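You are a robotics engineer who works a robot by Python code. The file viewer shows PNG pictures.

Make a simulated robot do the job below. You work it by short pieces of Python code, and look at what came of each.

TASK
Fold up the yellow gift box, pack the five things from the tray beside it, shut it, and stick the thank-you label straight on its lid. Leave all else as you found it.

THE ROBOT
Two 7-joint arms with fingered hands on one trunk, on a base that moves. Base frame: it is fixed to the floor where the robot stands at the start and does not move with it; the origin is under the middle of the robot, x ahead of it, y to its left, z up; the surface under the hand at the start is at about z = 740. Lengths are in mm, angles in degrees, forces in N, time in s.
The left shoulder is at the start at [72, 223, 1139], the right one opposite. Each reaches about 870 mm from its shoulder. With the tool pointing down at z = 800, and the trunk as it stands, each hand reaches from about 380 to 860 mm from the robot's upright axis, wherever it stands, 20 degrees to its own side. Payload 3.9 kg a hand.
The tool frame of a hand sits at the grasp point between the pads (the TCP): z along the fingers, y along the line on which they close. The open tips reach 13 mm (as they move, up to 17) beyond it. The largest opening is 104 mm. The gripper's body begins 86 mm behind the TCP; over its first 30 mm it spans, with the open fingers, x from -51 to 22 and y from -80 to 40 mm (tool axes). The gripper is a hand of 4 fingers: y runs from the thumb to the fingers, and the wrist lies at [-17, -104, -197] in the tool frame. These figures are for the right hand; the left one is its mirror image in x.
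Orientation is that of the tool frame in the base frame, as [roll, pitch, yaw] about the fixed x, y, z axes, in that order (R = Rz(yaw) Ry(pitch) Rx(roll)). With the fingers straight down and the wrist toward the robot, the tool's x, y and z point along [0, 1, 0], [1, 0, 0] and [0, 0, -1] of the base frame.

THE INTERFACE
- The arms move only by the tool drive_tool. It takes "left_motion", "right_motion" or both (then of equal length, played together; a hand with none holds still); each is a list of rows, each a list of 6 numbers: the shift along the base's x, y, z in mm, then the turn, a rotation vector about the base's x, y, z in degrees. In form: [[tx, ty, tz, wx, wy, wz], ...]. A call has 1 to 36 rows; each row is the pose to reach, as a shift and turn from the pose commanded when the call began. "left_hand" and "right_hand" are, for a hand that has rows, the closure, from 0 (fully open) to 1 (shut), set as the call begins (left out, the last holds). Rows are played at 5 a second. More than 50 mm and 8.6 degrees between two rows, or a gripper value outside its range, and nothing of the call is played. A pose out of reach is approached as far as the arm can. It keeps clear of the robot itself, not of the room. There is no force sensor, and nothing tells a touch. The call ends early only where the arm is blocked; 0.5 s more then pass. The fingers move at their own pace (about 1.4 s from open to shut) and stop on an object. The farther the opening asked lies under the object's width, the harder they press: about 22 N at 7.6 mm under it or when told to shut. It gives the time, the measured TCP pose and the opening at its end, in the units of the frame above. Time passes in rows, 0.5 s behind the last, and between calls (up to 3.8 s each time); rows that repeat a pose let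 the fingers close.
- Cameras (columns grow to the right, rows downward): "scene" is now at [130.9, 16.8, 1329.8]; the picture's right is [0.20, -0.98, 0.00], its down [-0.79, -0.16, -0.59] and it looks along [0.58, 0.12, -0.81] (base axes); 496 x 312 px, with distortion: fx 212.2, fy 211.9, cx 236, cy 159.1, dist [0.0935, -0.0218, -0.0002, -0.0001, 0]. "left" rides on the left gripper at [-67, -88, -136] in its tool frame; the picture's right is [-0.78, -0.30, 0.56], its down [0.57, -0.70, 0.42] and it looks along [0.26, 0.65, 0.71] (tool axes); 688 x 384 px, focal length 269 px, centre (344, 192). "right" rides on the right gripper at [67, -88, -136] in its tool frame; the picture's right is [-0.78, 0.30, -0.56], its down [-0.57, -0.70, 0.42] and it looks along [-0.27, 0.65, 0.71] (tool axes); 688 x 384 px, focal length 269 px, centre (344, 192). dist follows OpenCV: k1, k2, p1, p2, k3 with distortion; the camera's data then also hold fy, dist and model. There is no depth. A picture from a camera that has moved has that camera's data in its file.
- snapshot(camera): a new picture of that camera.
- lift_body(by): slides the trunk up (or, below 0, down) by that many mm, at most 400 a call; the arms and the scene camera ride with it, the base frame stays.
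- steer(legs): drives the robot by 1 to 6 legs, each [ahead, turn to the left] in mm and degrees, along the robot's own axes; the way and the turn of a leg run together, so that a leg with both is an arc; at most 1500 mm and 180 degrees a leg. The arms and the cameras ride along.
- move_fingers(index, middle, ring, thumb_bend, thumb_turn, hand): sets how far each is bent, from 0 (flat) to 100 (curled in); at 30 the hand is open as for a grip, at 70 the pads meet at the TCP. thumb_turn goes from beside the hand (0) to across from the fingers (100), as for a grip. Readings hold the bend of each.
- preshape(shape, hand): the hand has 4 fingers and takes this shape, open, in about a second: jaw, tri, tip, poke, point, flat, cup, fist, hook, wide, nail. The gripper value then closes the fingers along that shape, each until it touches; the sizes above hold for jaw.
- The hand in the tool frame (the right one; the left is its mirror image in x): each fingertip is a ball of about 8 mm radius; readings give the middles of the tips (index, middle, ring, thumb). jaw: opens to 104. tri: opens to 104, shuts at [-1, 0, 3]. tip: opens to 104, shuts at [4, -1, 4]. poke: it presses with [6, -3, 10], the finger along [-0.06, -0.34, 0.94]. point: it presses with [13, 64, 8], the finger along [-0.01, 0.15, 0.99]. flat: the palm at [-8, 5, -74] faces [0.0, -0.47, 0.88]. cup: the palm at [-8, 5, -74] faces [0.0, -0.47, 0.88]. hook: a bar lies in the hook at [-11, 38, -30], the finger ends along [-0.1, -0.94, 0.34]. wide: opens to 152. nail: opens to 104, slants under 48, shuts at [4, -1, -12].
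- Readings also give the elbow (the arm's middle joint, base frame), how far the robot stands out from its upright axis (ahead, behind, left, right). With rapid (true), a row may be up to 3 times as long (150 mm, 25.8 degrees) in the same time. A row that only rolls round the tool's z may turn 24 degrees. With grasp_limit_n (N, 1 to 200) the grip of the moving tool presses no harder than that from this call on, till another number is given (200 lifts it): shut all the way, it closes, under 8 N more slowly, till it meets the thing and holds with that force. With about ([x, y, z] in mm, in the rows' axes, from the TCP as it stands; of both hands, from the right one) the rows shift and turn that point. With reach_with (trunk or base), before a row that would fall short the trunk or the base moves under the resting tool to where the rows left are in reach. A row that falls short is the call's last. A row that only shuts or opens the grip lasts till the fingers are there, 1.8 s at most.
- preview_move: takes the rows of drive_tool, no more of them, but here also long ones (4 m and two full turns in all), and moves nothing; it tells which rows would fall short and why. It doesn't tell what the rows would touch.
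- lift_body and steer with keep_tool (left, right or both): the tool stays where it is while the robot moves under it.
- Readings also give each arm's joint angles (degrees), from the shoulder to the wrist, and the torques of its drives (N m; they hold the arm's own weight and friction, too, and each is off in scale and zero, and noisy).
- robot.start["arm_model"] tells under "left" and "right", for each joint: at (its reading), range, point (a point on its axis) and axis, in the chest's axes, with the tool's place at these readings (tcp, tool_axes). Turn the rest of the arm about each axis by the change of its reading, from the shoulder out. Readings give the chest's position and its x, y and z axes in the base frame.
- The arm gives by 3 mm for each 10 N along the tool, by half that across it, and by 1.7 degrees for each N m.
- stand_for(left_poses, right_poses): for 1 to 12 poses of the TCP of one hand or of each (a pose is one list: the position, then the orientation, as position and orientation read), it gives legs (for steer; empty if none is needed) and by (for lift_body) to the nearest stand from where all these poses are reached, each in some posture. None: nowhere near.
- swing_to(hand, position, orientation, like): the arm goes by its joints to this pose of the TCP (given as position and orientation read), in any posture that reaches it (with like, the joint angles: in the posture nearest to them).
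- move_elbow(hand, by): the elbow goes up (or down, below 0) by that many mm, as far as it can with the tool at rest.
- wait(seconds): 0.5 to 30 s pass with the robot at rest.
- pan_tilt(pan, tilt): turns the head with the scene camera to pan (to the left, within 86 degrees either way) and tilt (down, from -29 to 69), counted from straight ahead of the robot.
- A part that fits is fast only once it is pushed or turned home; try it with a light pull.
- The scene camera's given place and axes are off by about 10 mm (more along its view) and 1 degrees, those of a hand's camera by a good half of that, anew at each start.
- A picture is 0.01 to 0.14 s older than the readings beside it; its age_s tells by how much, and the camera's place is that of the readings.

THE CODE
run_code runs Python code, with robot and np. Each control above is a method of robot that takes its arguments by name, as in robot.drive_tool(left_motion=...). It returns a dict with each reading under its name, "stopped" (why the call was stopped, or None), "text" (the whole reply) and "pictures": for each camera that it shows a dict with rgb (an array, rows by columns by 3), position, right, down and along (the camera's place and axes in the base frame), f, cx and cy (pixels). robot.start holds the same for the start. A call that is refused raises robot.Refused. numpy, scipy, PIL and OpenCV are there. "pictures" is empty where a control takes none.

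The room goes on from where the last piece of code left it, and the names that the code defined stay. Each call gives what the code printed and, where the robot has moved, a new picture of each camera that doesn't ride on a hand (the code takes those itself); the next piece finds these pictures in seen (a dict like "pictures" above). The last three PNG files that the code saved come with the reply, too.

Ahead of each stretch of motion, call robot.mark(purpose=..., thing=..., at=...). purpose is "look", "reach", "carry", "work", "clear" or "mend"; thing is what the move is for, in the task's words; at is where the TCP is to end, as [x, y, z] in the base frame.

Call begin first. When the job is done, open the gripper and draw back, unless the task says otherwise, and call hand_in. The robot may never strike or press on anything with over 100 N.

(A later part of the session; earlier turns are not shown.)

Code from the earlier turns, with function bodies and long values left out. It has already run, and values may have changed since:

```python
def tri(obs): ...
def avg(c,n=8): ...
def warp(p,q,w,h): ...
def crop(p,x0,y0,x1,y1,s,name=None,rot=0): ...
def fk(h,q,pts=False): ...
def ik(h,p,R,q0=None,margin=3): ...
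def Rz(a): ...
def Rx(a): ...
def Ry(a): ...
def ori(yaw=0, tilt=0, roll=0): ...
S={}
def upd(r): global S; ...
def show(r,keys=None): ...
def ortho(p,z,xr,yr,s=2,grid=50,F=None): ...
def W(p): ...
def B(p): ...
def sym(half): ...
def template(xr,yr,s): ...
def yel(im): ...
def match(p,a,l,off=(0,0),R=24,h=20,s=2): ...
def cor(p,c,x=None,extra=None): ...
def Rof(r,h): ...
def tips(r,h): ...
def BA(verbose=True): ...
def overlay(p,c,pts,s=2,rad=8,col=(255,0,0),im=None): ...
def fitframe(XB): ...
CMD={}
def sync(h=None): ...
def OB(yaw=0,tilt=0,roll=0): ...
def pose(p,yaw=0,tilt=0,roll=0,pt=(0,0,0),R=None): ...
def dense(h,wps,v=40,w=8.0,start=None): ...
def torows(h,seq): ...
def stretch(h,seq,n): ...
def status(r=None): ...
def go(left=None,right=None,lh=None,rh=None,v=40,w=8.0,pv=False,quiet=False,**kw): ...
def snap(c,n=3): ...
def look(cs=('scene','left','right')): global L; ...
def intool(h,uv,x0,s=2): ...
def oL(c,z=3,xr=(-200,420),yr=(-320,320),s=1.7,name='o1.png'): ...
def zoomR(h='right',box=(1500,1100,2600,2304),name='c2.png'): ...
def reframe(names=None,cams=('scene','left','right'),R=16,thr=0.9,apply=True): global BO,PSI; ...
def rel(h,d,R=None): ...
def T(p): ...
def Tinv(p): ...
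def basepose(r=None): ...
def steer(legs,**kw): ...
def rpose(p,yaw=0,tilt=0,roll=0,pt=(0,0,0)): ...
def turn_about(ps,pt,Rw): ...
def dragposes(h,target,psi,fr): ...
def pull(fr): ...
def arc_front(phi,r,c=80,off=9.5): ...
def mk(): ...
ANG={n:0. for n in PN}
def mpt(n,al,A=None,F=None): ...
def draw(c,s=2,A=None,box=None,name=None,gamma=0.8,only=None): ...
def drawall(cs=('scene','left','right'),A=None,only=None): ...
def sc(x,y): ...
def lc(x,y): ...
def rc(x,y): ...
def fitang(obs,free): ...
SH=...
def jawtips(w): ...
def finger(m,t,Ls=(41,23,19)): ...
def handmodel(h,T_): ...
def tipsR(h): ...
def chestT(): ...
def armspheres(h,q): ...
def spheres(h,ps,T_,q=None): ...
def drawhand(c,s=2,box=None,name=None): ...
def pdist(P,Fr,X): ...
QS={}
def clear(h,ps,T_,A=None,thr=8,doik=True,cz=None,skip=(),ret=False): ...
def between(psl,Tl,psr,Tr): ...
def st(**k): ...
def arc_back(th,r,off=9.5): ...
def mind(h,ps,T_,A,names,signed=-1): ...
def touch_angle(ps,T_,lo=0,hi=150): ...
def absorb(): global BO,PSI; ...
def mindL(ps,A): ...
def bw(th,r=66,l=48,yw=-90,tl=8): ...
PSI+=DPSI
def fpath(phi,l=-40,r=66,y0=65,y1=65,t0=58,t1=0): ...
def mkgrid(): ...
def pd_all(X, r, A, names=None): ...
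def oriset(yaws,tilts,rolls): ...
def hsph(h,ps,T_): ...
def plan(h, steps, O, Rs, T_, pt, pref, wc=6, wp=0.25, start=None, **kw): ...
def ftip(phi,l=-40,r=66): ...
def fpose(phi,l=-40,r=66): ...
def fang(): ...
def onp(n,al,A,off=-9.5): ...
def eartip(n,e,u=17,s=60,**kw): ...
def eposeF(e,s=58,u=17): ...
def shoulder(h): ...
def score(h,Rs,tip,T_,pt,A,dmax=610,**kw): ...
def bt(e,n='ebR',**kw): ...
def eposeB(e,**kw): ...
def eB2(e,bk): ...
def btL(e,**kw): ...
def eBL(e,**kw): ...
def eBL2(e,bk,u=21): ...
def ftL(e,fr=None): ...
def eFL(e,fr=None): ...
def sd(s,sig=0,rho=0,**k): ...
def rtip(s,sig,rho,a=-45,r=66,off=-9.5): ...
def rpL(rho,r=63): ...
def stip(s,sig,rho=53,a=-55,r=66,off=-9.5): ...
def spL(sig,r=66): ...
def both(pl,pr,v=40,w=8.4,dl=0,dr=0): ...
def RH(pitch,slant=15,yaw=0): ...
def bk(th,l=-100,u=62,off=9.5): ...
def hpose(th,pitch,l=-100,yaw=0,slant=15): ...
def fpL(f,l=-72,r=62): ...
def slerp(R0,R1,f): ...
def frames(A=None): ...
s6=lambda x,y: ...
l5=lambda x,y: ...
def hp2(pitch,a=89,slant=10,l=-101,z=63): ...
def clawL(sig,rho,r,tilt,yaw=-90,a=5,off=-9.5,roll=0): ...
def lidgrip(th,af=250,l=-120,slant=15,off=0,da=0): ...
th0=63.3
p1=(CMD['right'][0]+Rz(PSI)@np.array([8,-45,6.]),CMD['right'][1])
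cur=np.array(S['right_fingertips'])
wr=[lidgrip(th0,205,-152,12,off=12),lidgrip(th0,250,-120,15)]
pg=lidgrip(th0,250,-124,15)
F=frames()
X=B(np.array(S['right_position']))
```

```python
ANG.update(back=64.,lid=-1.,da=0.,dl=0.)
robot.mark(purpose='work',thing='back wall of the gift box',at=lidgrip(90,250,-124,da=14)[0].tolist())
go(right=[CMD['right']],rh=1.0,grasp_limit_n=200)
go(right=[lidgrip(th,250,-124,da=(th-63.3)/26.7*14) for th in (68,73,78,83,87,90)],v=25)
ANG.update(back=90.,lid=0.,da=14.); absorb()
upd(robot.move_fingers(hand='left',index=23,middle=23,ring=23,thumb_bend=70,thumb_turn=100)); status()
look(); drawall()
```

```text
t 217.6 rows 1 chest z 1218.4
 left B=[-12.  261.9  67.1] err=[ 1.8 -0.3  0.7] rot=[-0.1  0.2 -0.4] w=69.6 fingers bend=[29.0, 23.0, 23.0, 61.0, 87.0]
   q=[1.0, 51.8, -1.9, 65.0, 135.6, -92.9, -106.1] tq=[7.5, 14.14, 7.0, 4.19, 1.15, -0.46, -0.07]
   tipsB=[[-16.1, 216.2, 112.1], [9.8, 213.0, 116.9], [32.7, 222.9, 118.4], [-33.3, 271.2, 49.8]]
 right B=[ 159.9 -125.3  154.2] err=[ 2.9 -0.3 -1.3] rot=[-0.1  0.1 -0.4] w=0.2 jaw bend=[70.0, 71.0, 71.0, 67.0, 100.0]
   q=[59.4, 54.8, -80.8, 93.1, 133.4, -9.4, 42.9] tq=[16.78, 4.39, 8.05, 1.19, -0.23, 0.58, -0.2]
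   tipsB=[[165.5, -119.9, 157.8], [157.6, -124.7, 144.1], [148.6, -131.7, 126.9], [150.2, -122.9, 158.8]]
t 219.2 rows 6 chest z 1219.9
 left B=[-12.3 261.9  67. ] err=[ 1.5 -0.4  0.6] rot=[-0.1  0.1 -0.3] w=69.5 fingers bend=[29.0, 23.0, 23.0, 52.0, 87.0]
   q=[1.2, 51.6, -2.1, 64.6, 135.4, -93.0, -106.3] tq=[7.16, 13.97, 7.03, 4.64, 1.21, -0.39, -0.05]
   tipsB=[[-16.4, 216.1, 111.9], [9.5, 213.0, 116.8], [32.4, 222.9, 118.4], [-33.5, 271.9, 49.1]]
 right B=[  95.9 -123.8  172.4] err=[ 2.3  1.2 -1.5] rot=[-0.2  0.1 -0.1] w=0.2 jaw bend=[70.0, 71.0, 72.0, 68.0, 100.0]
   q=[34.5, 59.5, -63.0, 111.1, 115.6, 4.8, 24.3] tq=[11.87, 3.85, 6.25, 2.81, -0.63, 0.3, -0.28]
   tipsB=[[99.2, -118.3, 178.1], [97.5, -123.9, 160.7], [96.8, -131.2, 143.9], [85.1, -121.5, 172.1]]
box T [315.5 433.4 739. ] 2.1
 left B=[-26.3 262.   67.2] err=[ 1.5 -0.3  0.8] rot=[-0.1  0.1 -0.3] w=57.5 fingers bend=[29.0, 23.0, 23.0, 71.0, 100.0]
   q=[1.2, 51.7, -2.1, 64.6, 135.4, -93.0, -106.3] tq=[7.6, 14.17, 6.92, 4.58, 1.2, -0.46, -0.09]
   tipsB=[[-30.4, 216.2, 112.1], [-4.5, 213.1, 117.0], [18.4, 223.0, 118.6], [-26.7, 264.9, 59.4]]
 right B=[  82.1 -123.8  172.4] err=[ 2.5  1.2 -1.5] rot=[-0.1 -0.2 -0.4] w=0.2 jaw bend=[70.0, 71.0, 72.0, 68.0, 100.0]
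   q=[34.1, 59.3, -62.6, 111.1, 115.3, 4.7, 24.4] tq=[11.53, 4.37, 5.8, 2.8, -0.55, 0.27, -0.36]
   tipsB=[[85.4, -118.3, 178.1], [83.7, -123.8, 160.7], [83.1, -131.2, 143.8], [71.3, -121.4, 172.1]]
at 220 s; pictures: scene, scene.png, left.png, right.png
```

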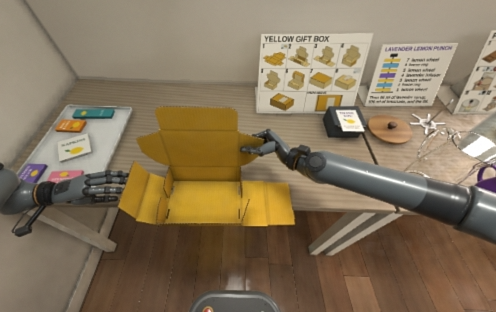

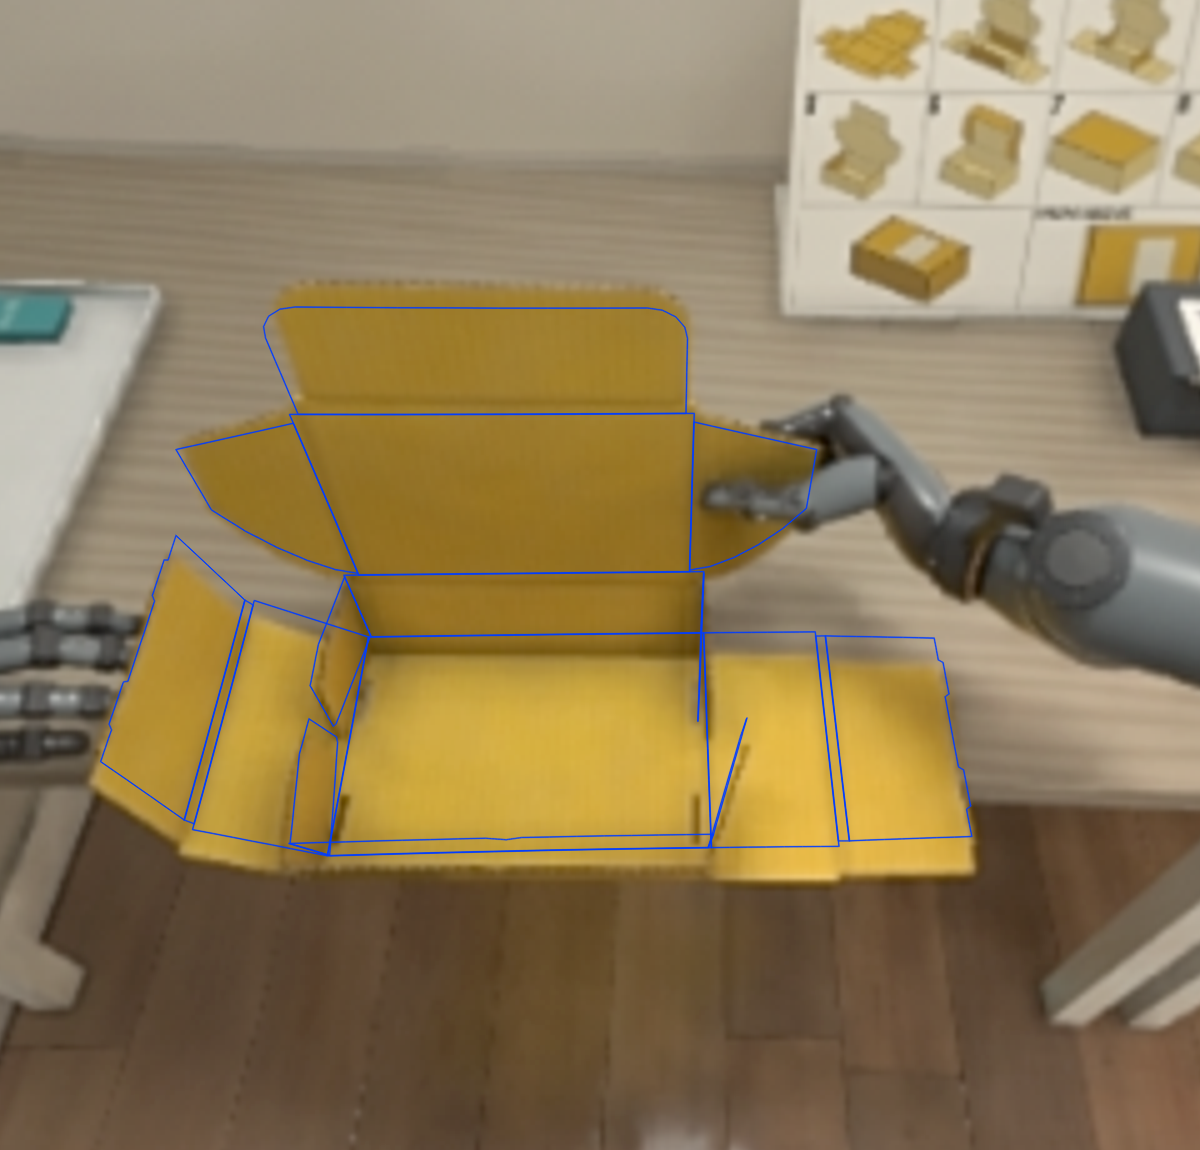

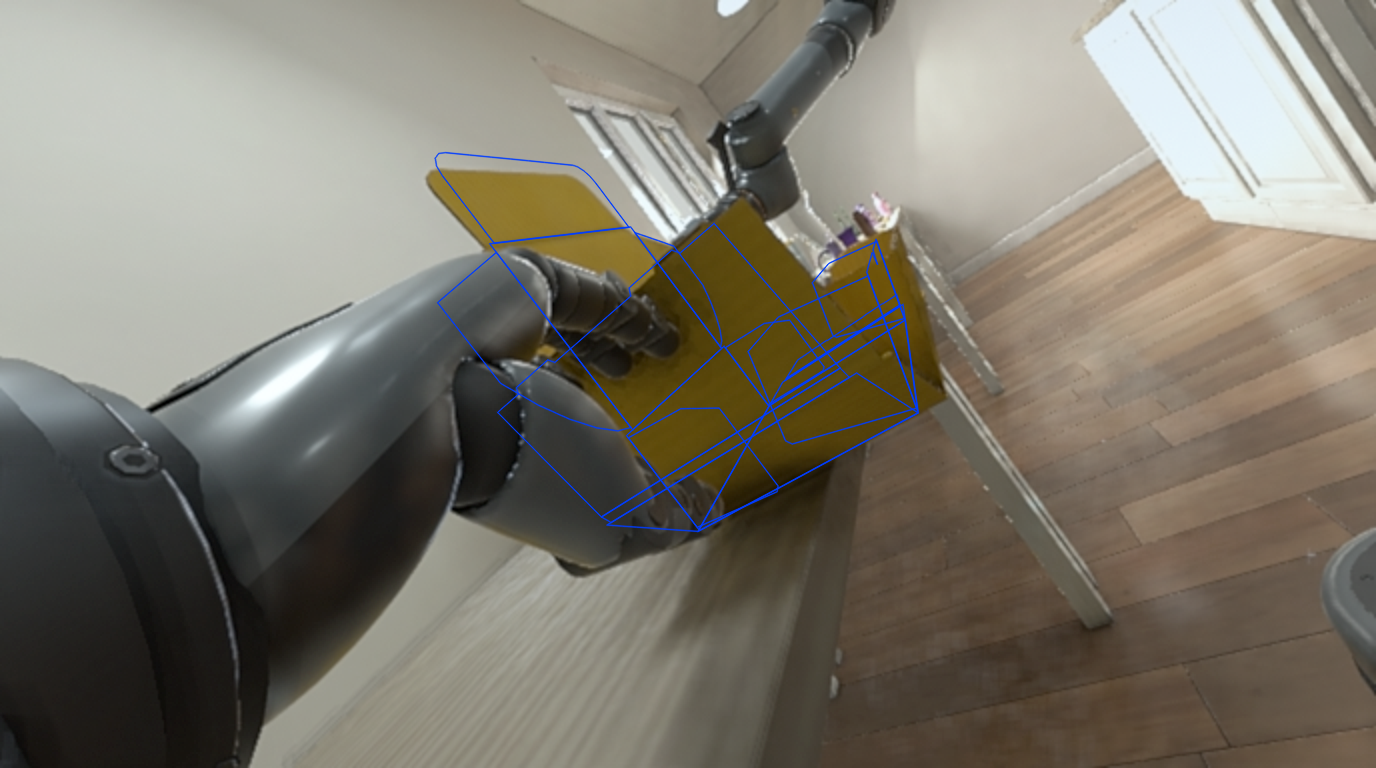

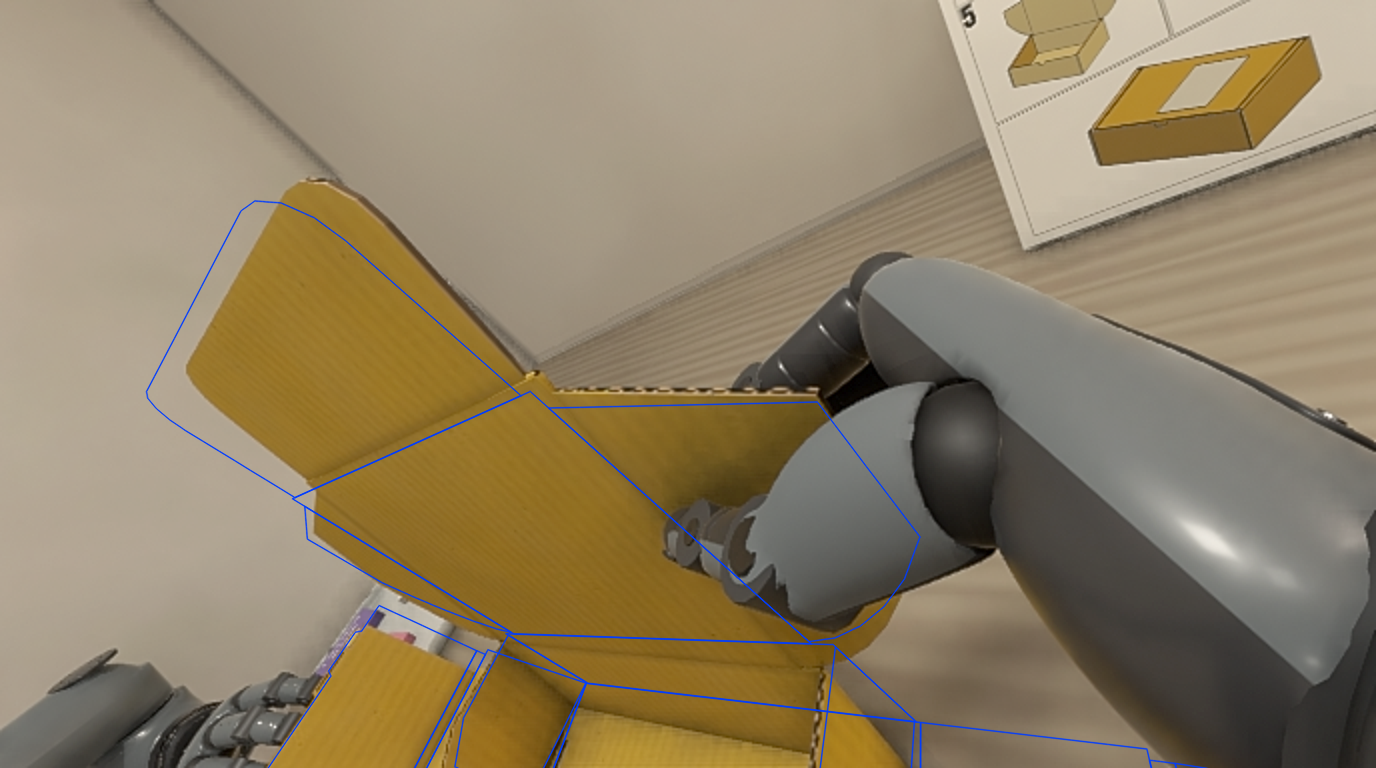

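```python
obs=[(sc(975,873),'roR',(-73,-286)),(sc(838,882),'sideR',(-79,-201)),(sc(181,856),'sideL',(-79,201)),(sc(90,779),'roL',(-73,286)),(sc(170,552),'roL',(73,286)),(sc(938,664),'roR',(73,-286)),
(sc(183,447),'dustL',(281,179)),(sc(818,445),'dustR',(281,-179)),(sc(747,745),'efR',(-141,-191)),(sc(708,868),'front',(-158,-118)),(sc(283,872),'front',(-158,118)),
(rc(536,374),'lid',(312,-108.5)),(rc(820,390),'dustR',(281,-179)),(rc(309,482),'lid',(312,108.5)),(rc(578,710),'floor',(79,118)),(rc(826,667),'back',(158,-118)),(rc(500,640),'back',(158,118)),(rc(369,628),'roL',(73,286)),
(lc(741,197),'roL',(-73,286)),(lc(889,351),'sideL',(-79,201)),(lc(944,397),'floor',(-79,120)),(lc(896,229),'front',(-158,118))]
fitang(obs,['da','dl','dpsi','front','back','lid','sideL','roL','efR','dz','droll'])
absorb(); drawall(); status()
```

```text
{'da': -19.3, 'dl': 0.1, 'dpsi': -1.1, 'front': 73.2, 'back': 81.5, 'lid': 3.0, 'sideL': 35.3, 'roL': 23.0, 'efR': 73.1, 'dz': 3.5, 'droll': -0.1} res px [ 0.6  0.1  0.5 -0.2 -0.7 -0.1 -0.3  1.9  0.5  0.6  0.9  0.3 -0.3 -2.1
  0.3  0.1 -0.4  1.2  0.5  1.6 -1.6  1.1  0.3 -1.3 -0.5  0.2 -2.8 -0.6
 -1.1 -1.6  2.   0.4 -0.1 -0.3 -2.4 -1.   0.8 -1.2 -0.1  1.6  0.1 -2.4
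  1.3  7.1]
box T [296.2 432.8 739. ] 0.9
 left B=[-12.2 261.7  67.2] err=[ 1.5 -0.2  0.8] rot=[-0.1  0.1 -0.3] w=57.5 fingers bend=[29.0, 23.0, 23.0, 71.0, 100.0]
   q=[1.2, 51.7, -2.1, 64.6, 135.4, -93.0, -106.3] tq=[7.6, 14.17, 6.92, 4.58, 1.2, -0.46, -0.09]
   tipsB=[[-15.4, 215.8, 112.1], [10.5, 213.2, 117.0], [33.2, 223.6, 118.6], [-12.7, 264.6, 59.4]]
 right B=[ 103.8 -121.8  172.4] err=[ 2.4  1.3 -1.5] rot=[-0.1 -0.2 -0.4] w=0.2 jaw bend=[70.0, 71.0, 72.0, 68.0, 100.0]
   q=[34.1, 59.3, -62.6, 111.1, 115.3, 4.7, 24.4] tq=[11.53, 4.37, 5.8, 2.8, -0.55, 0.27, -0.36]
   tipsB=[[107.1, -116.3, 178.1], [105.5, -121.9, 160.7], [105.0, -129.2, 143.8], [93.0, -119.7, 172.1]]
at 220 s; pictures: scene.png, left.png, right.png
```

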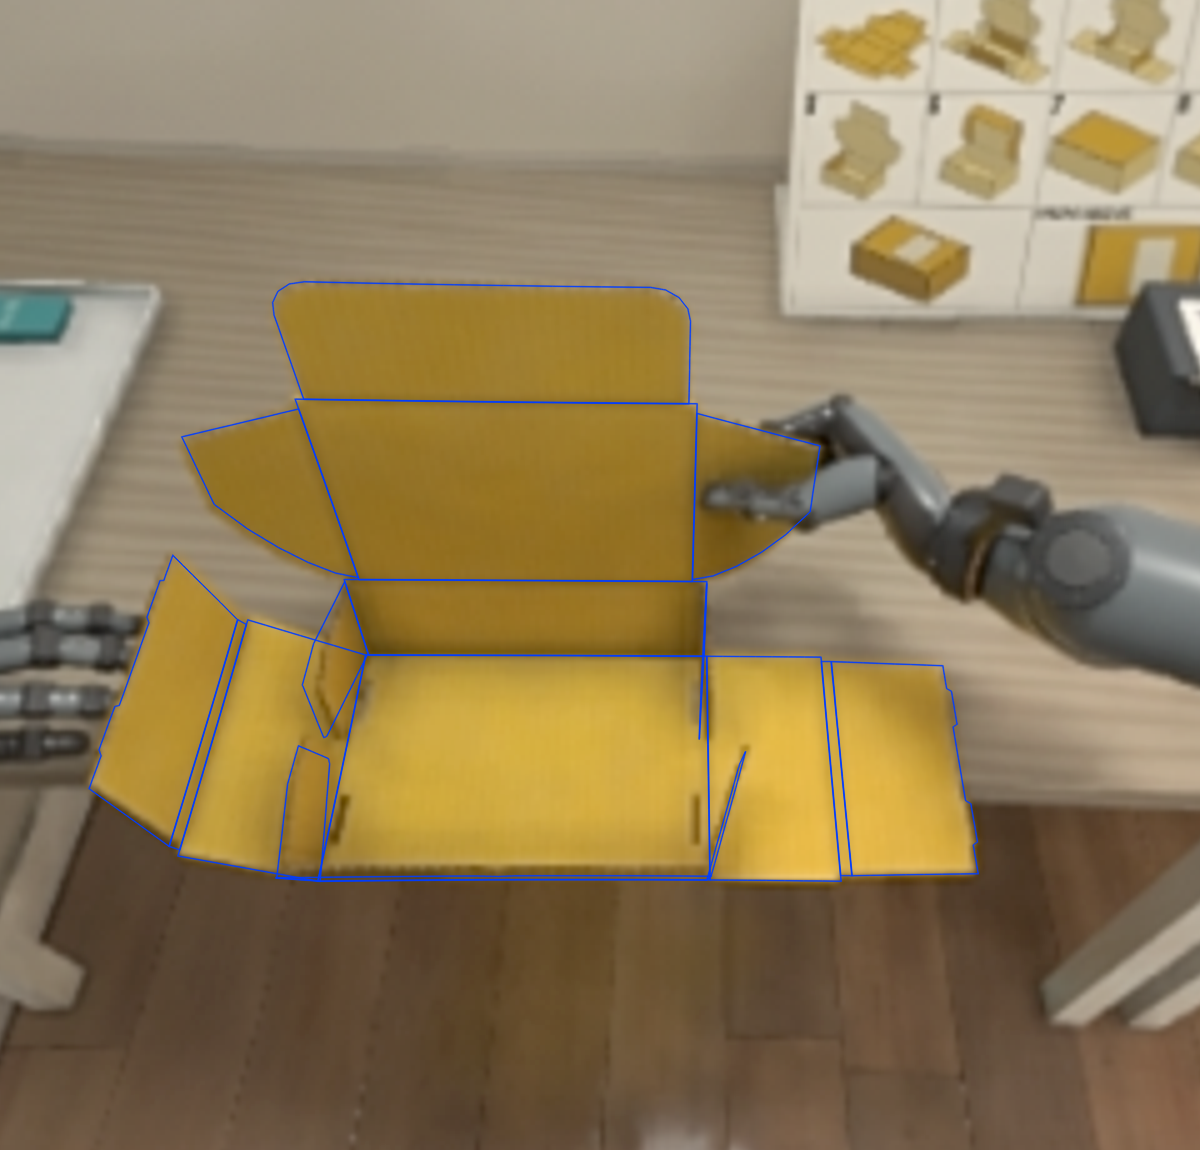

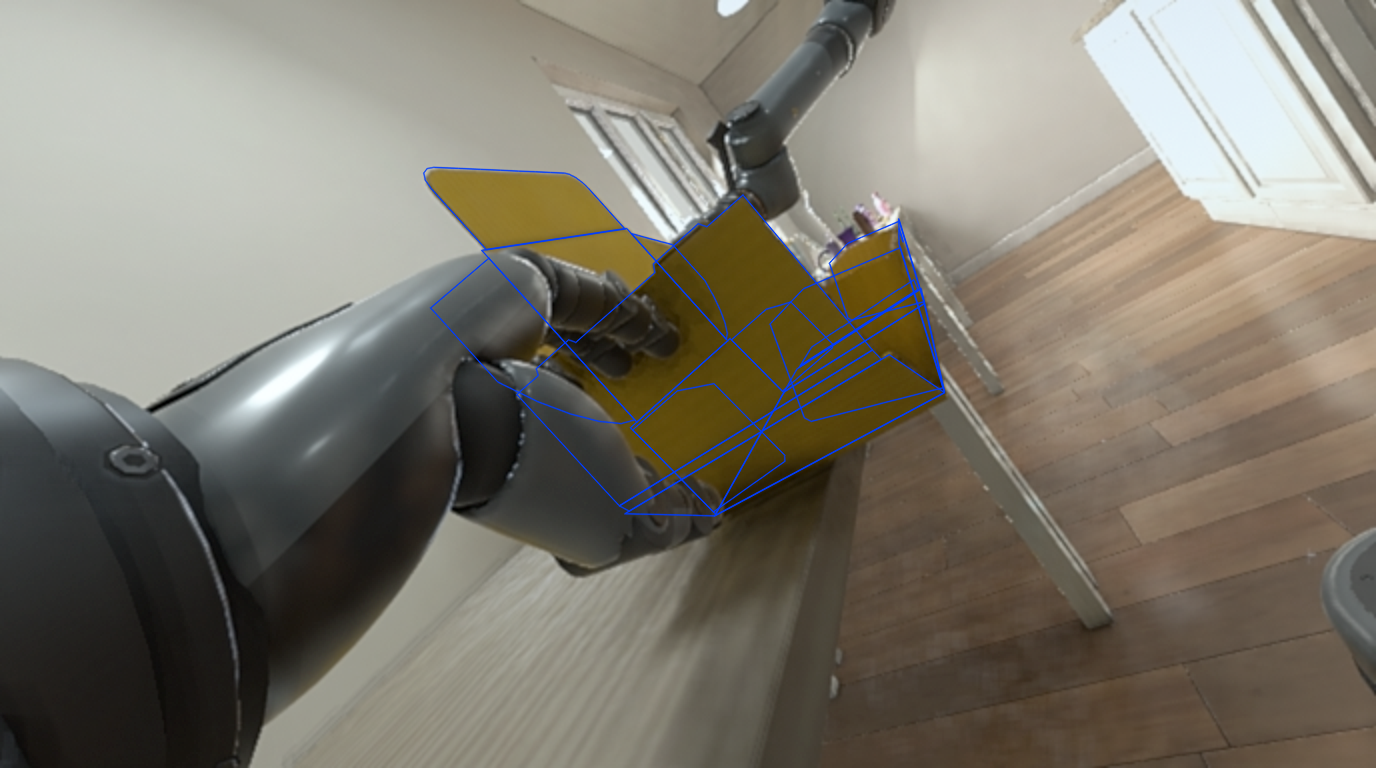

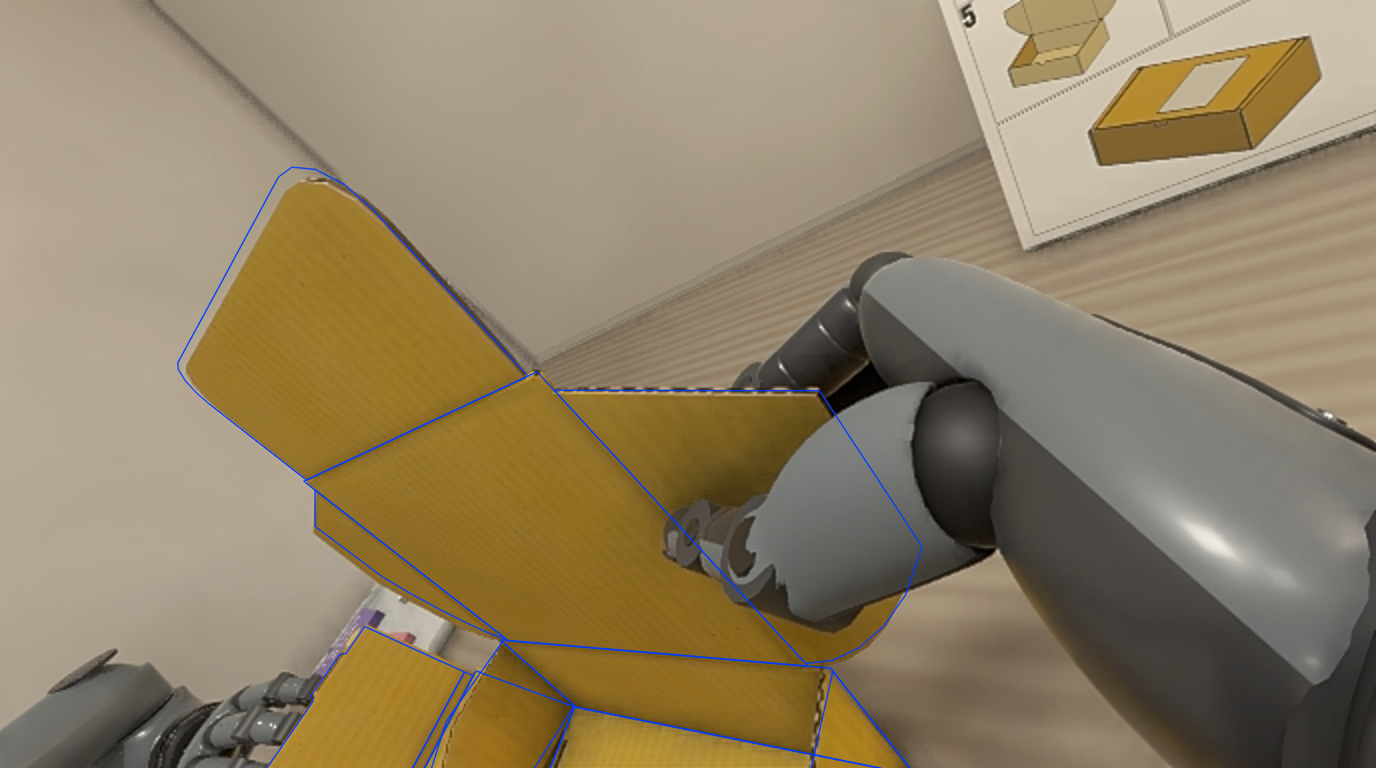

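```python
ANG.update(dz=0.,droll=0.)
p0,R0=CMD['right']; dB=lambda d: Rz(PSI)@np.array(d,float)
robot.mark(purpose='work',thing='back wall of the gift box',at=(p0+dB((-19,0,-2))).tolist())
go(right=[(p0+dB((0,0,-2.5)),R0),(p0+dB((-6,0,-2.5)),R0),(p0+dB((-13,0,-2.2)),R0),(p0+dB((-19,0,-2)),R0)])
ANG.update(back=89.,lid=0.)
look(); drawall()
```

```text
t 221.3 rows 4 chest z 1219.4
 left B=[-12.5 261.6  67.4] err=[ 1.2 -0.4  1. ] rot=[-0.1  0.1 -0.4] w=57.6 fingers bend=[29.0, 23.0, 23.0, 72.0, 100.0]
   q=[1.2, 51.6, -2.1, 64.6, 135.4, -93.0, -106.3] tq=[7.15, 14.11, 6.87, 4.63, 1.18, -0.42, -0.06]
   tipsB=[[-15.7, 215.7, 112.3], [10.2, 213.0, 117.2], [32.9, 223.4, 118.8], [-13.4, 266.5, 59.3]]
 right B=[  84.5 -122.3  174.2] err=[2.1 0.8 2.3] rot=[ 0.  -0.5 -0.4] w=0.2 jaw bend=[71.0, 71.0, 71.0, 68.0, 100.0]
   q=[33.8, 61.5, -64.3, 114.6, 116.3, 7.5, 23.0] tq=[7.69, 4.98, 2.65, 2.05, -0.25, -0.62, -0.44]
   tipsB=[[87.7, -116.8, 179.9], [86.8, -121.0, 163.0], [87.1, -129.5, 145.0], [73.7, -120.2, 173.8]]
at 221 s; pictures: scene, scene.png, left.png, right.png
```

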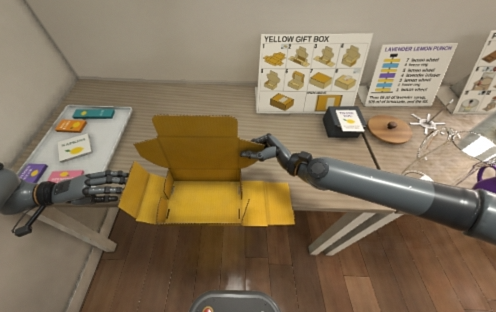

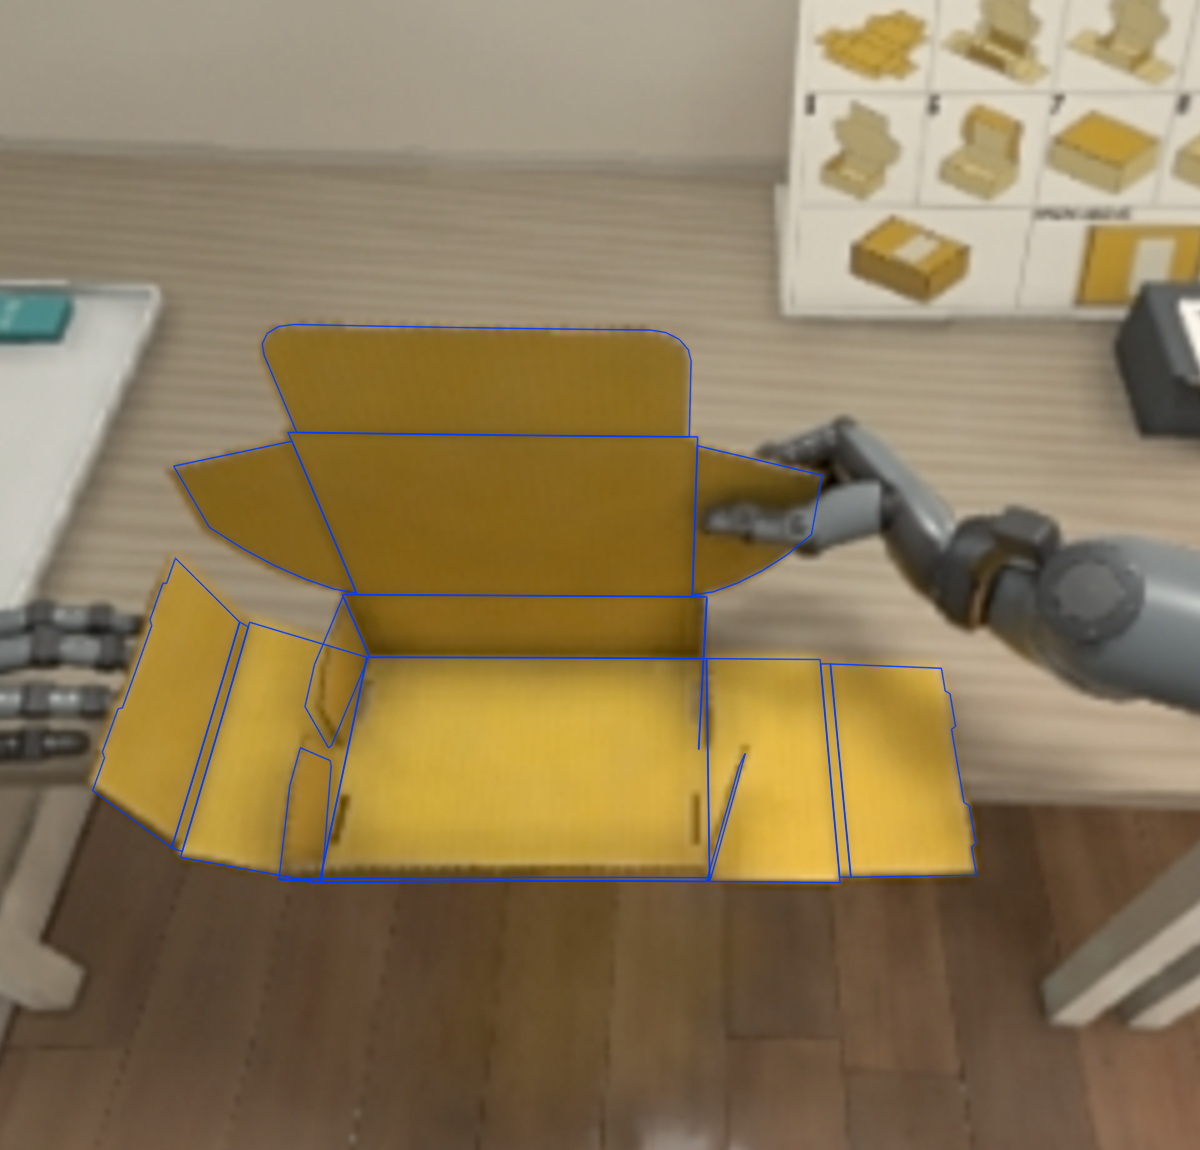

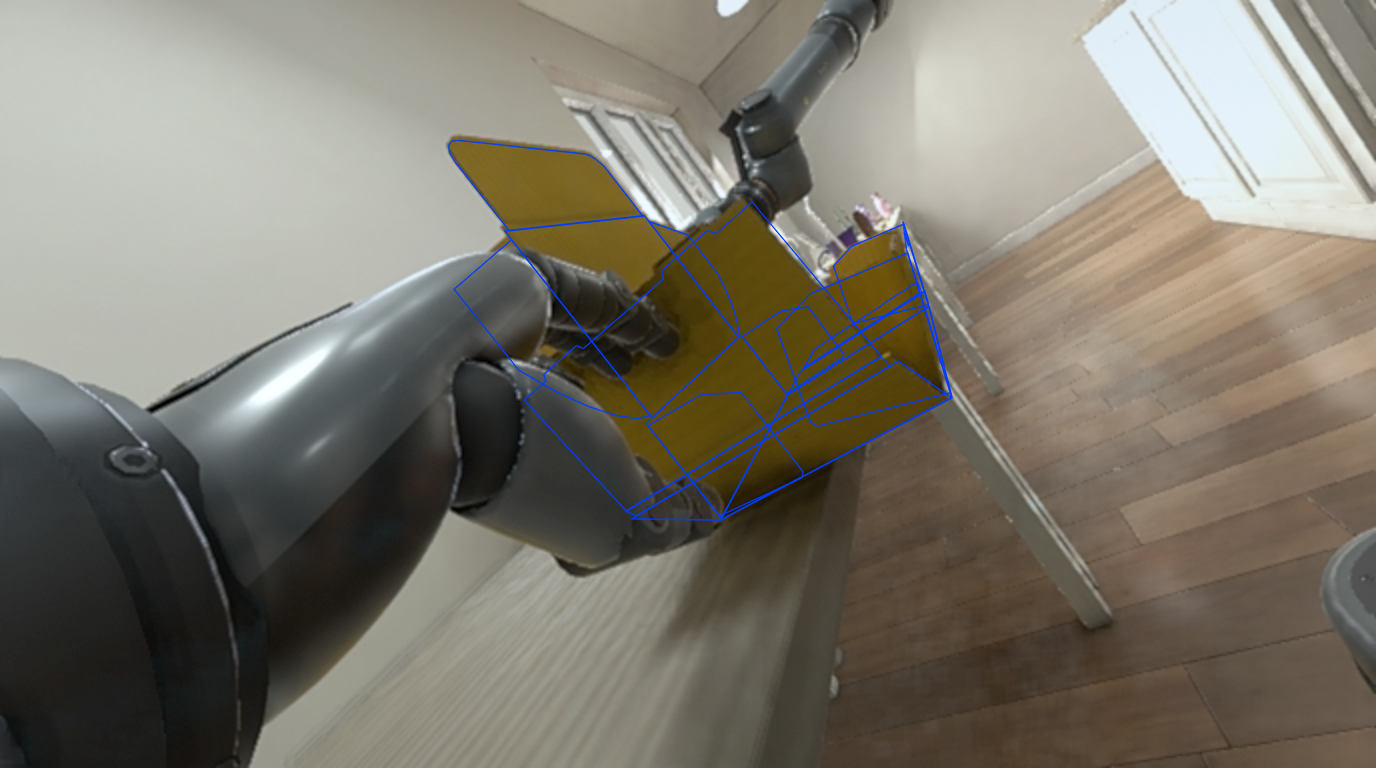

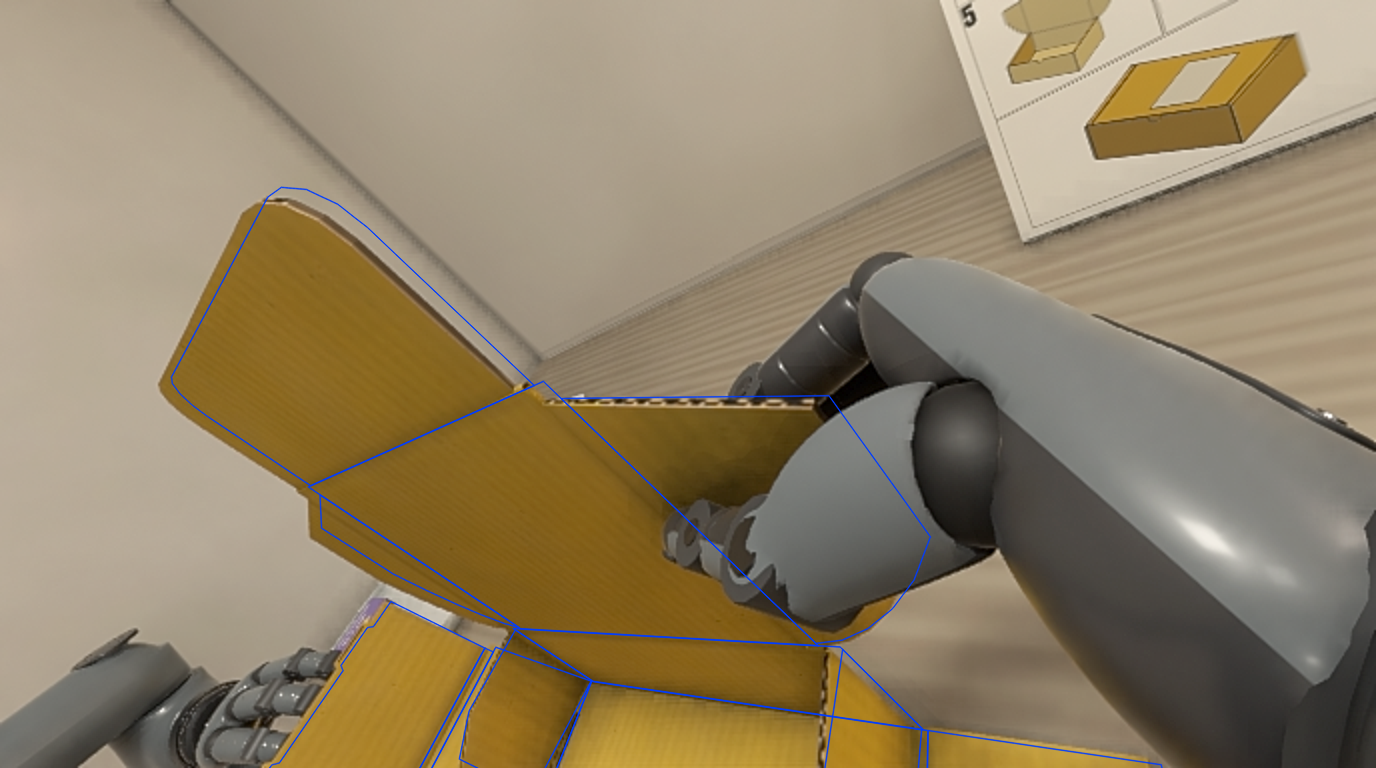

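```python
ANG.update(back=90.,sideL=37.,roL=20.,dl=1.5); absorb()
TL=np.array(S['left_fingertips']); print(TL); MLp=TL[1].copy()
seq=[(37,43,58,45,-86,-12),(46,46,58,44,-87,-9.5),(57,50,58,42,-88,-9.5),(68,56,58,39,-89,-9.5),(78,62,58,35,-90,-9.5),(85,70,57,31,-90,-9.5),(88.5,80,56,26,-90,-9.5),(89,92,56,21,-90,-9.5)]
wl=[]
for sig,rho,r,tilt,yaw,off in seq:
    ps=clawL(sig,rho,r,tilt,yaw,a=12,off=off); wl.append(ps)
    print(sig,rho,B(ps[0]).round(),B(TL@ps[1].T+ps[0]).round().tolist(),clear('left',ps,TL*[-1,1,1],sd('L',sig,rho),thr=6,skip=('efL','ebL')))
print(between(wl[-1],TL*[-1,1,1],CMD['right'],SH['shut']))
```

```text
box T [296.2 434.3 739. ] 0.9
[[-13.2  62.9  -0.5]
 [ 11.5  72.2   1.9]
 [ 35.9  69.7  -2.9]
 [  0.2  -9.3   2.2]]
37 43 [ -3. 263.  62.] [[-13.0, 218.0, 107.0], [12.0, 212.0, 112.0], [36.0, 219.0, 114.0], [-3.0, 268.0, 54.0]] ik0 el50 w-104 roL-middleT:3
46 46 [ -2. 240.  77.] [[-13.0, 195.0, 121.0], [12.0, 188.0, 126.0], [36.0, 194.0, 127.0], [-2.0, 245.0, 69.0]] ik0 el62 w-99 roL-middleT:0
57 50 [ -1. 213.  89.] [[-13.0, 166.0, 131.0], [12.0, 158.0, 136.0], [36.0, 164.0, 138.0], [-1.0, 218.0, 81.0]] ik0 el72 w-94 roL-middleT:0
68 56 [ -0. 183.  94.] [[-13.0, 134.0, 134.0], [12.0, 126.0, 138.0], [36.0, 131.0, 140.0], [-0.0, 189.0, 86.0]] ik0 el81 w-88 roL-middleT:0 roL-indexT:5
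78 62 [  1. 157.  93.] [[-13.0, 106.0, 130.0], [12.0, 97.0, 133.0], [36.0, 102.0, 135.0], [1.0, 164.0, 86.0]] ik0 el88 w-83 roL-middleT:0 roL-indexT:3
85 70 [  1. 139.  86.] [[-13.0, 86.0, 119.0], [12.0, 76.0, 122.0], [36.0, 81.0, 125.0], [1.0, 146.0, 80.0]] ik0 el93 w-78 roL-middleT:-0 roL-indexT:1
88.5 80 [  1. 131.  79.] [[-13.0, 75.0, 107.0], [12.0, 65.0, 109.0], [36.0, 70.0, 112.0], [1.0, 138.0, 73.0]] ik0 el97 w-74 roL-indexT:-0 roL-middleT:0
89 92 [  1. 129.  73.] [[-13.0, 70.0, 96.0], [12.0, 61.0, 97.0], [36.0, 65.0, 100.0], [1.0, 137.0, 67.0]] ik0 el100 w-71 sideL-thumbT:5 roL-indexT:-1 roL-middleT:0
hands ringT/thumbT:187
at 221 s; pictures: none, as the robot has not moved
```

```python
seq=[(37,43,61,45,-86,-11),(46,46,61,44,-87,-9.5),(57,50,61,42,-88,-9.5),(68,56,61,39,-89,-9.5),(78,62,61,35,-90,-9.5),(85,70,61,31,-90,-9.5),(88.5,80,60,26,-90,-9.5),(90,93,60,21,-90,-9.5)]
wl=[clawL(sig,rho,r,tilt,yaw,a=12,off=off) for sig,rho,r,tilt,yaw,off in seq]
print(B(TL@wl[-1][1].T+wl[-1][0]).round(1))
robot.mark(purpose='work',thing='left side wall and roll-over flap of the gift box',at=wl[-1][0].tolist())
go(left=wl,v=22)
ANG.update(sideL=90.,brL=46.,roL=46.,ebL=91.,efL=91.)
look(); drawall()
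```

```text
[[-12.6  64.5  93.2]
 [ 12.1  54.9  94.3]
 [ 36.5  59.   97.9]
 [  0.8 130.9  64.8]]
t 224.4 rows 13 chest z 1217.5
 left B=[ -0.2 121.8  74.5] err=[-0.8 -1.2  4.3] rot=[-0.3  0.1 -0.2] w=57.4 fingers bend=[29.0, 24.0, 23.0, 69.0, 100.0]
   q=[4.2, 57.8, -18.1, 100.8, 114.0, -69.8, -83.5] tq=[7.45, 10.34, 7.68, 4.35, 0.21, 0.16, -0.23]
   tipsB=[[-13.6, 62.7, 96.1], [10.5, 56.1, 98.9], [35.5, 57.8, 102.5], [0.0, 128.6, 69.8]]
 right B=[  85.4 -124.2  173.6] err=[3.  0.4 1.7] rot=[ 0.  -0.5 -0.3] w=0.2 jaw bend=[71.0, 71.0, 71.0, 68.0, 100.0]
   q=[34.1, 61.8, -64.7, 114.8, 116.7, 7.7, 22.9] tq=[8.45, 4.83, 3.34, 1.99, -0.39, -0.55, -0.37]
   tipsB=[[88.6, -118.7, 179.3], [87.7, -122.9, 162.4], [87.9, -131.4, 144.4], [74.6, -122.1, 173.2]]
at 224 s; pictures: scene, scene.png, left.png, right.png
```

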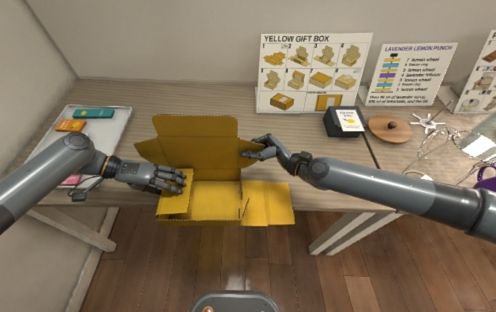

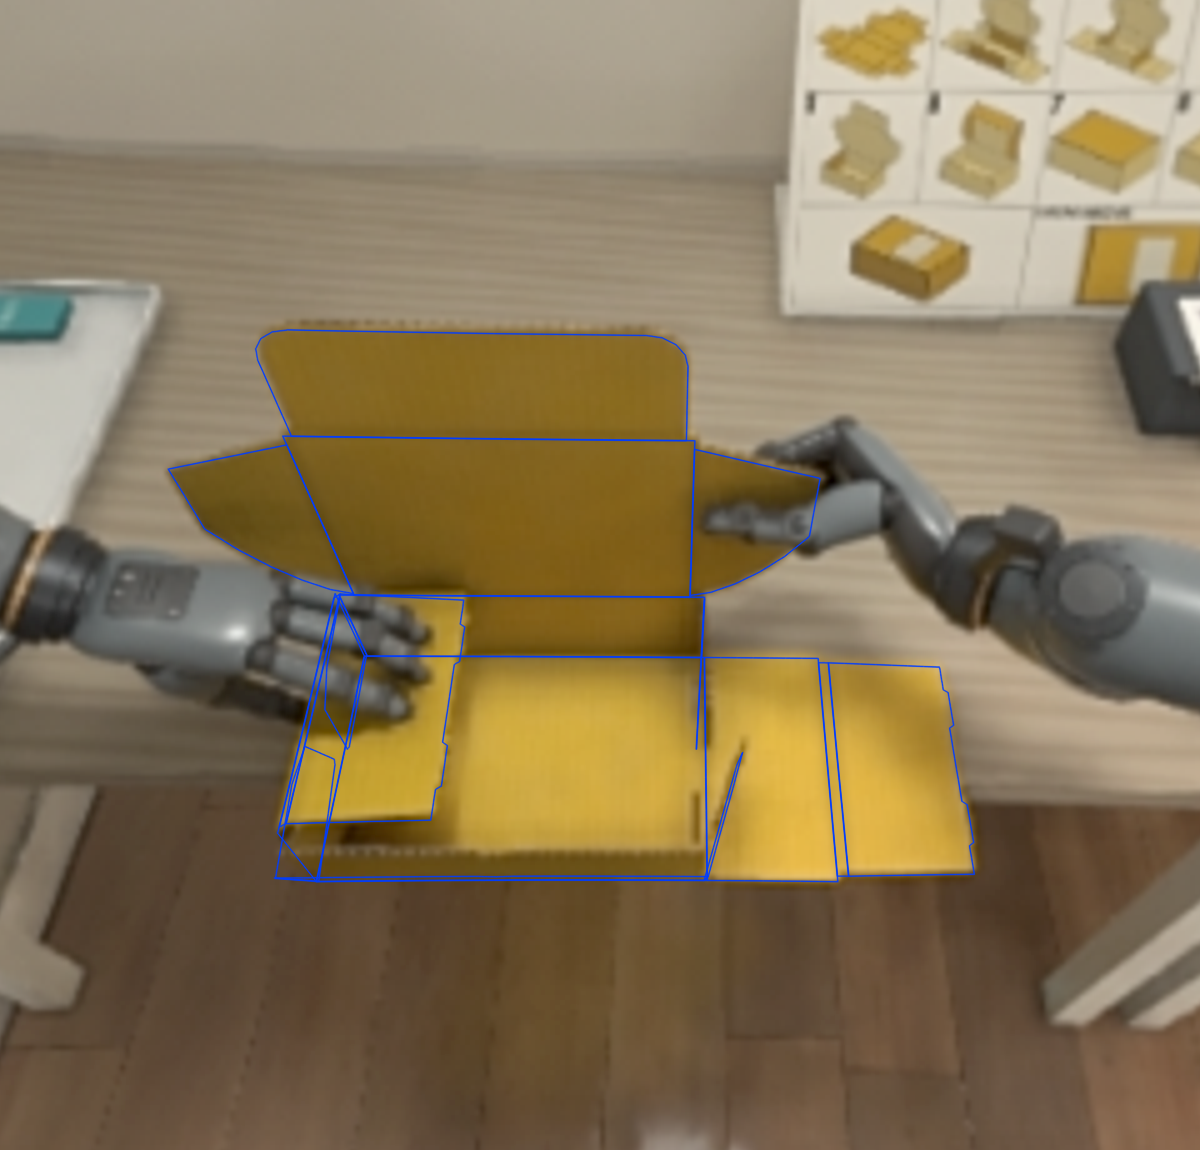

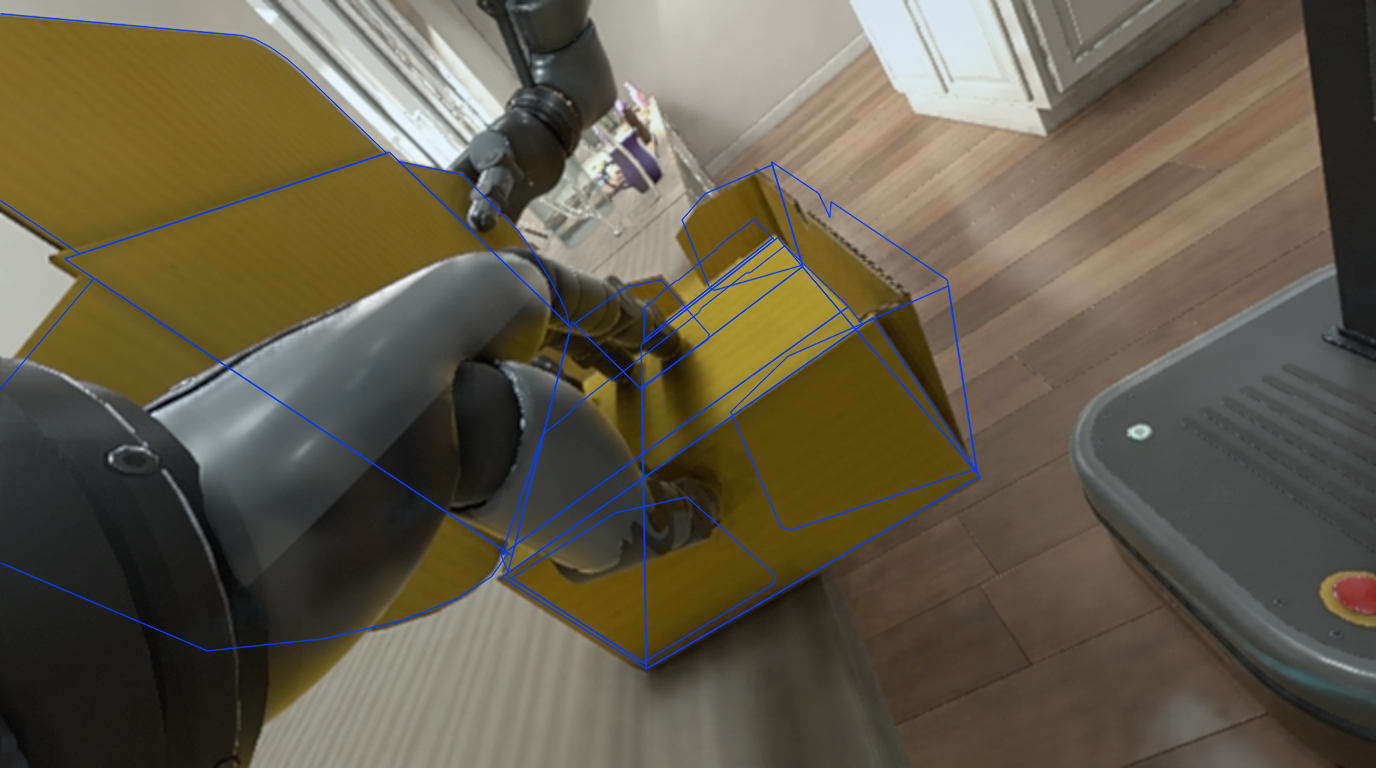

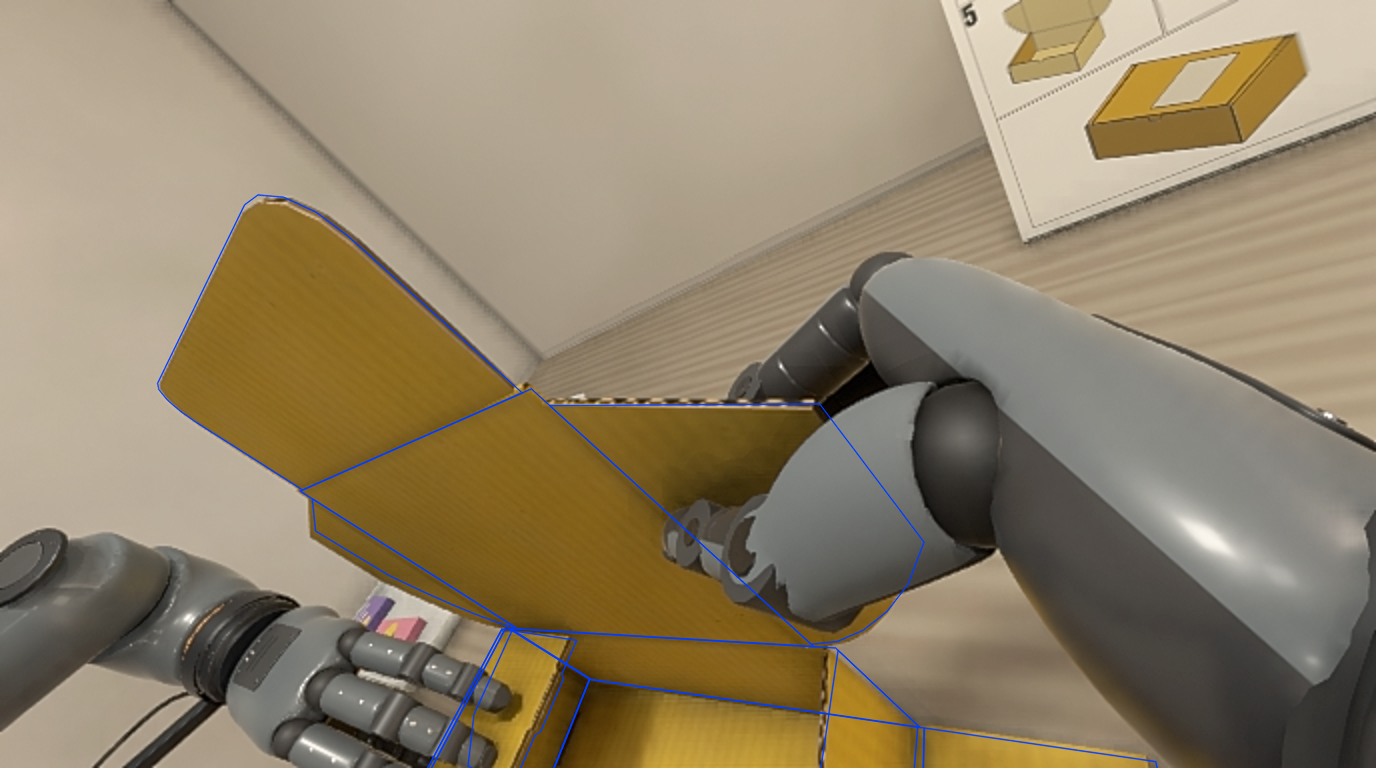

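```python
r=robot.snapshot(camera='left'); print([k for k in r.keys()])
if 'left_position' in r: upd(r); status()
look(); 
crop(L['left'],300,60,520,260,5,'left.png'); crop(L['scene'],140,150,260,240,9,'scene.png'); crop(L['right'],180,280,340,384,7,'right.png')
fitang([(lc(909,294),'front',(-158,118)),(lc(756,172),'front',(-158,-118)),(lc(775,234),'roL',(-73,286)),(lc(868,320),'sideL',(-79,201)),(lc(976,474),'floor',(-79,120)),(lc(646,668),'floor',(79,120)),(sc(432,821),'roL',(-73,286)),(sc(465,592),'roL',(73,286)),(rc(571,637),'roL',(73,286))],['front','sideL','brL','roL','da','dl'])
```

```text
['stopped', 'text', 'taken', 'pictures']
{'front': 80.7, 'sideL': 89.5, 'brL': 72.1, 'roL': 14.4, 'da': 0.6, 'dl': -1.1} res px [ 0.   0.6 -0.1 -1.5 -0.1  0.6  1.  -1.   0.2  0.4 -0.6 -0.6  0.  -1.3
 -0.   0.4  0.3 -1.4]
at 224 s; pictures: left.png, scene.png, right.png
```

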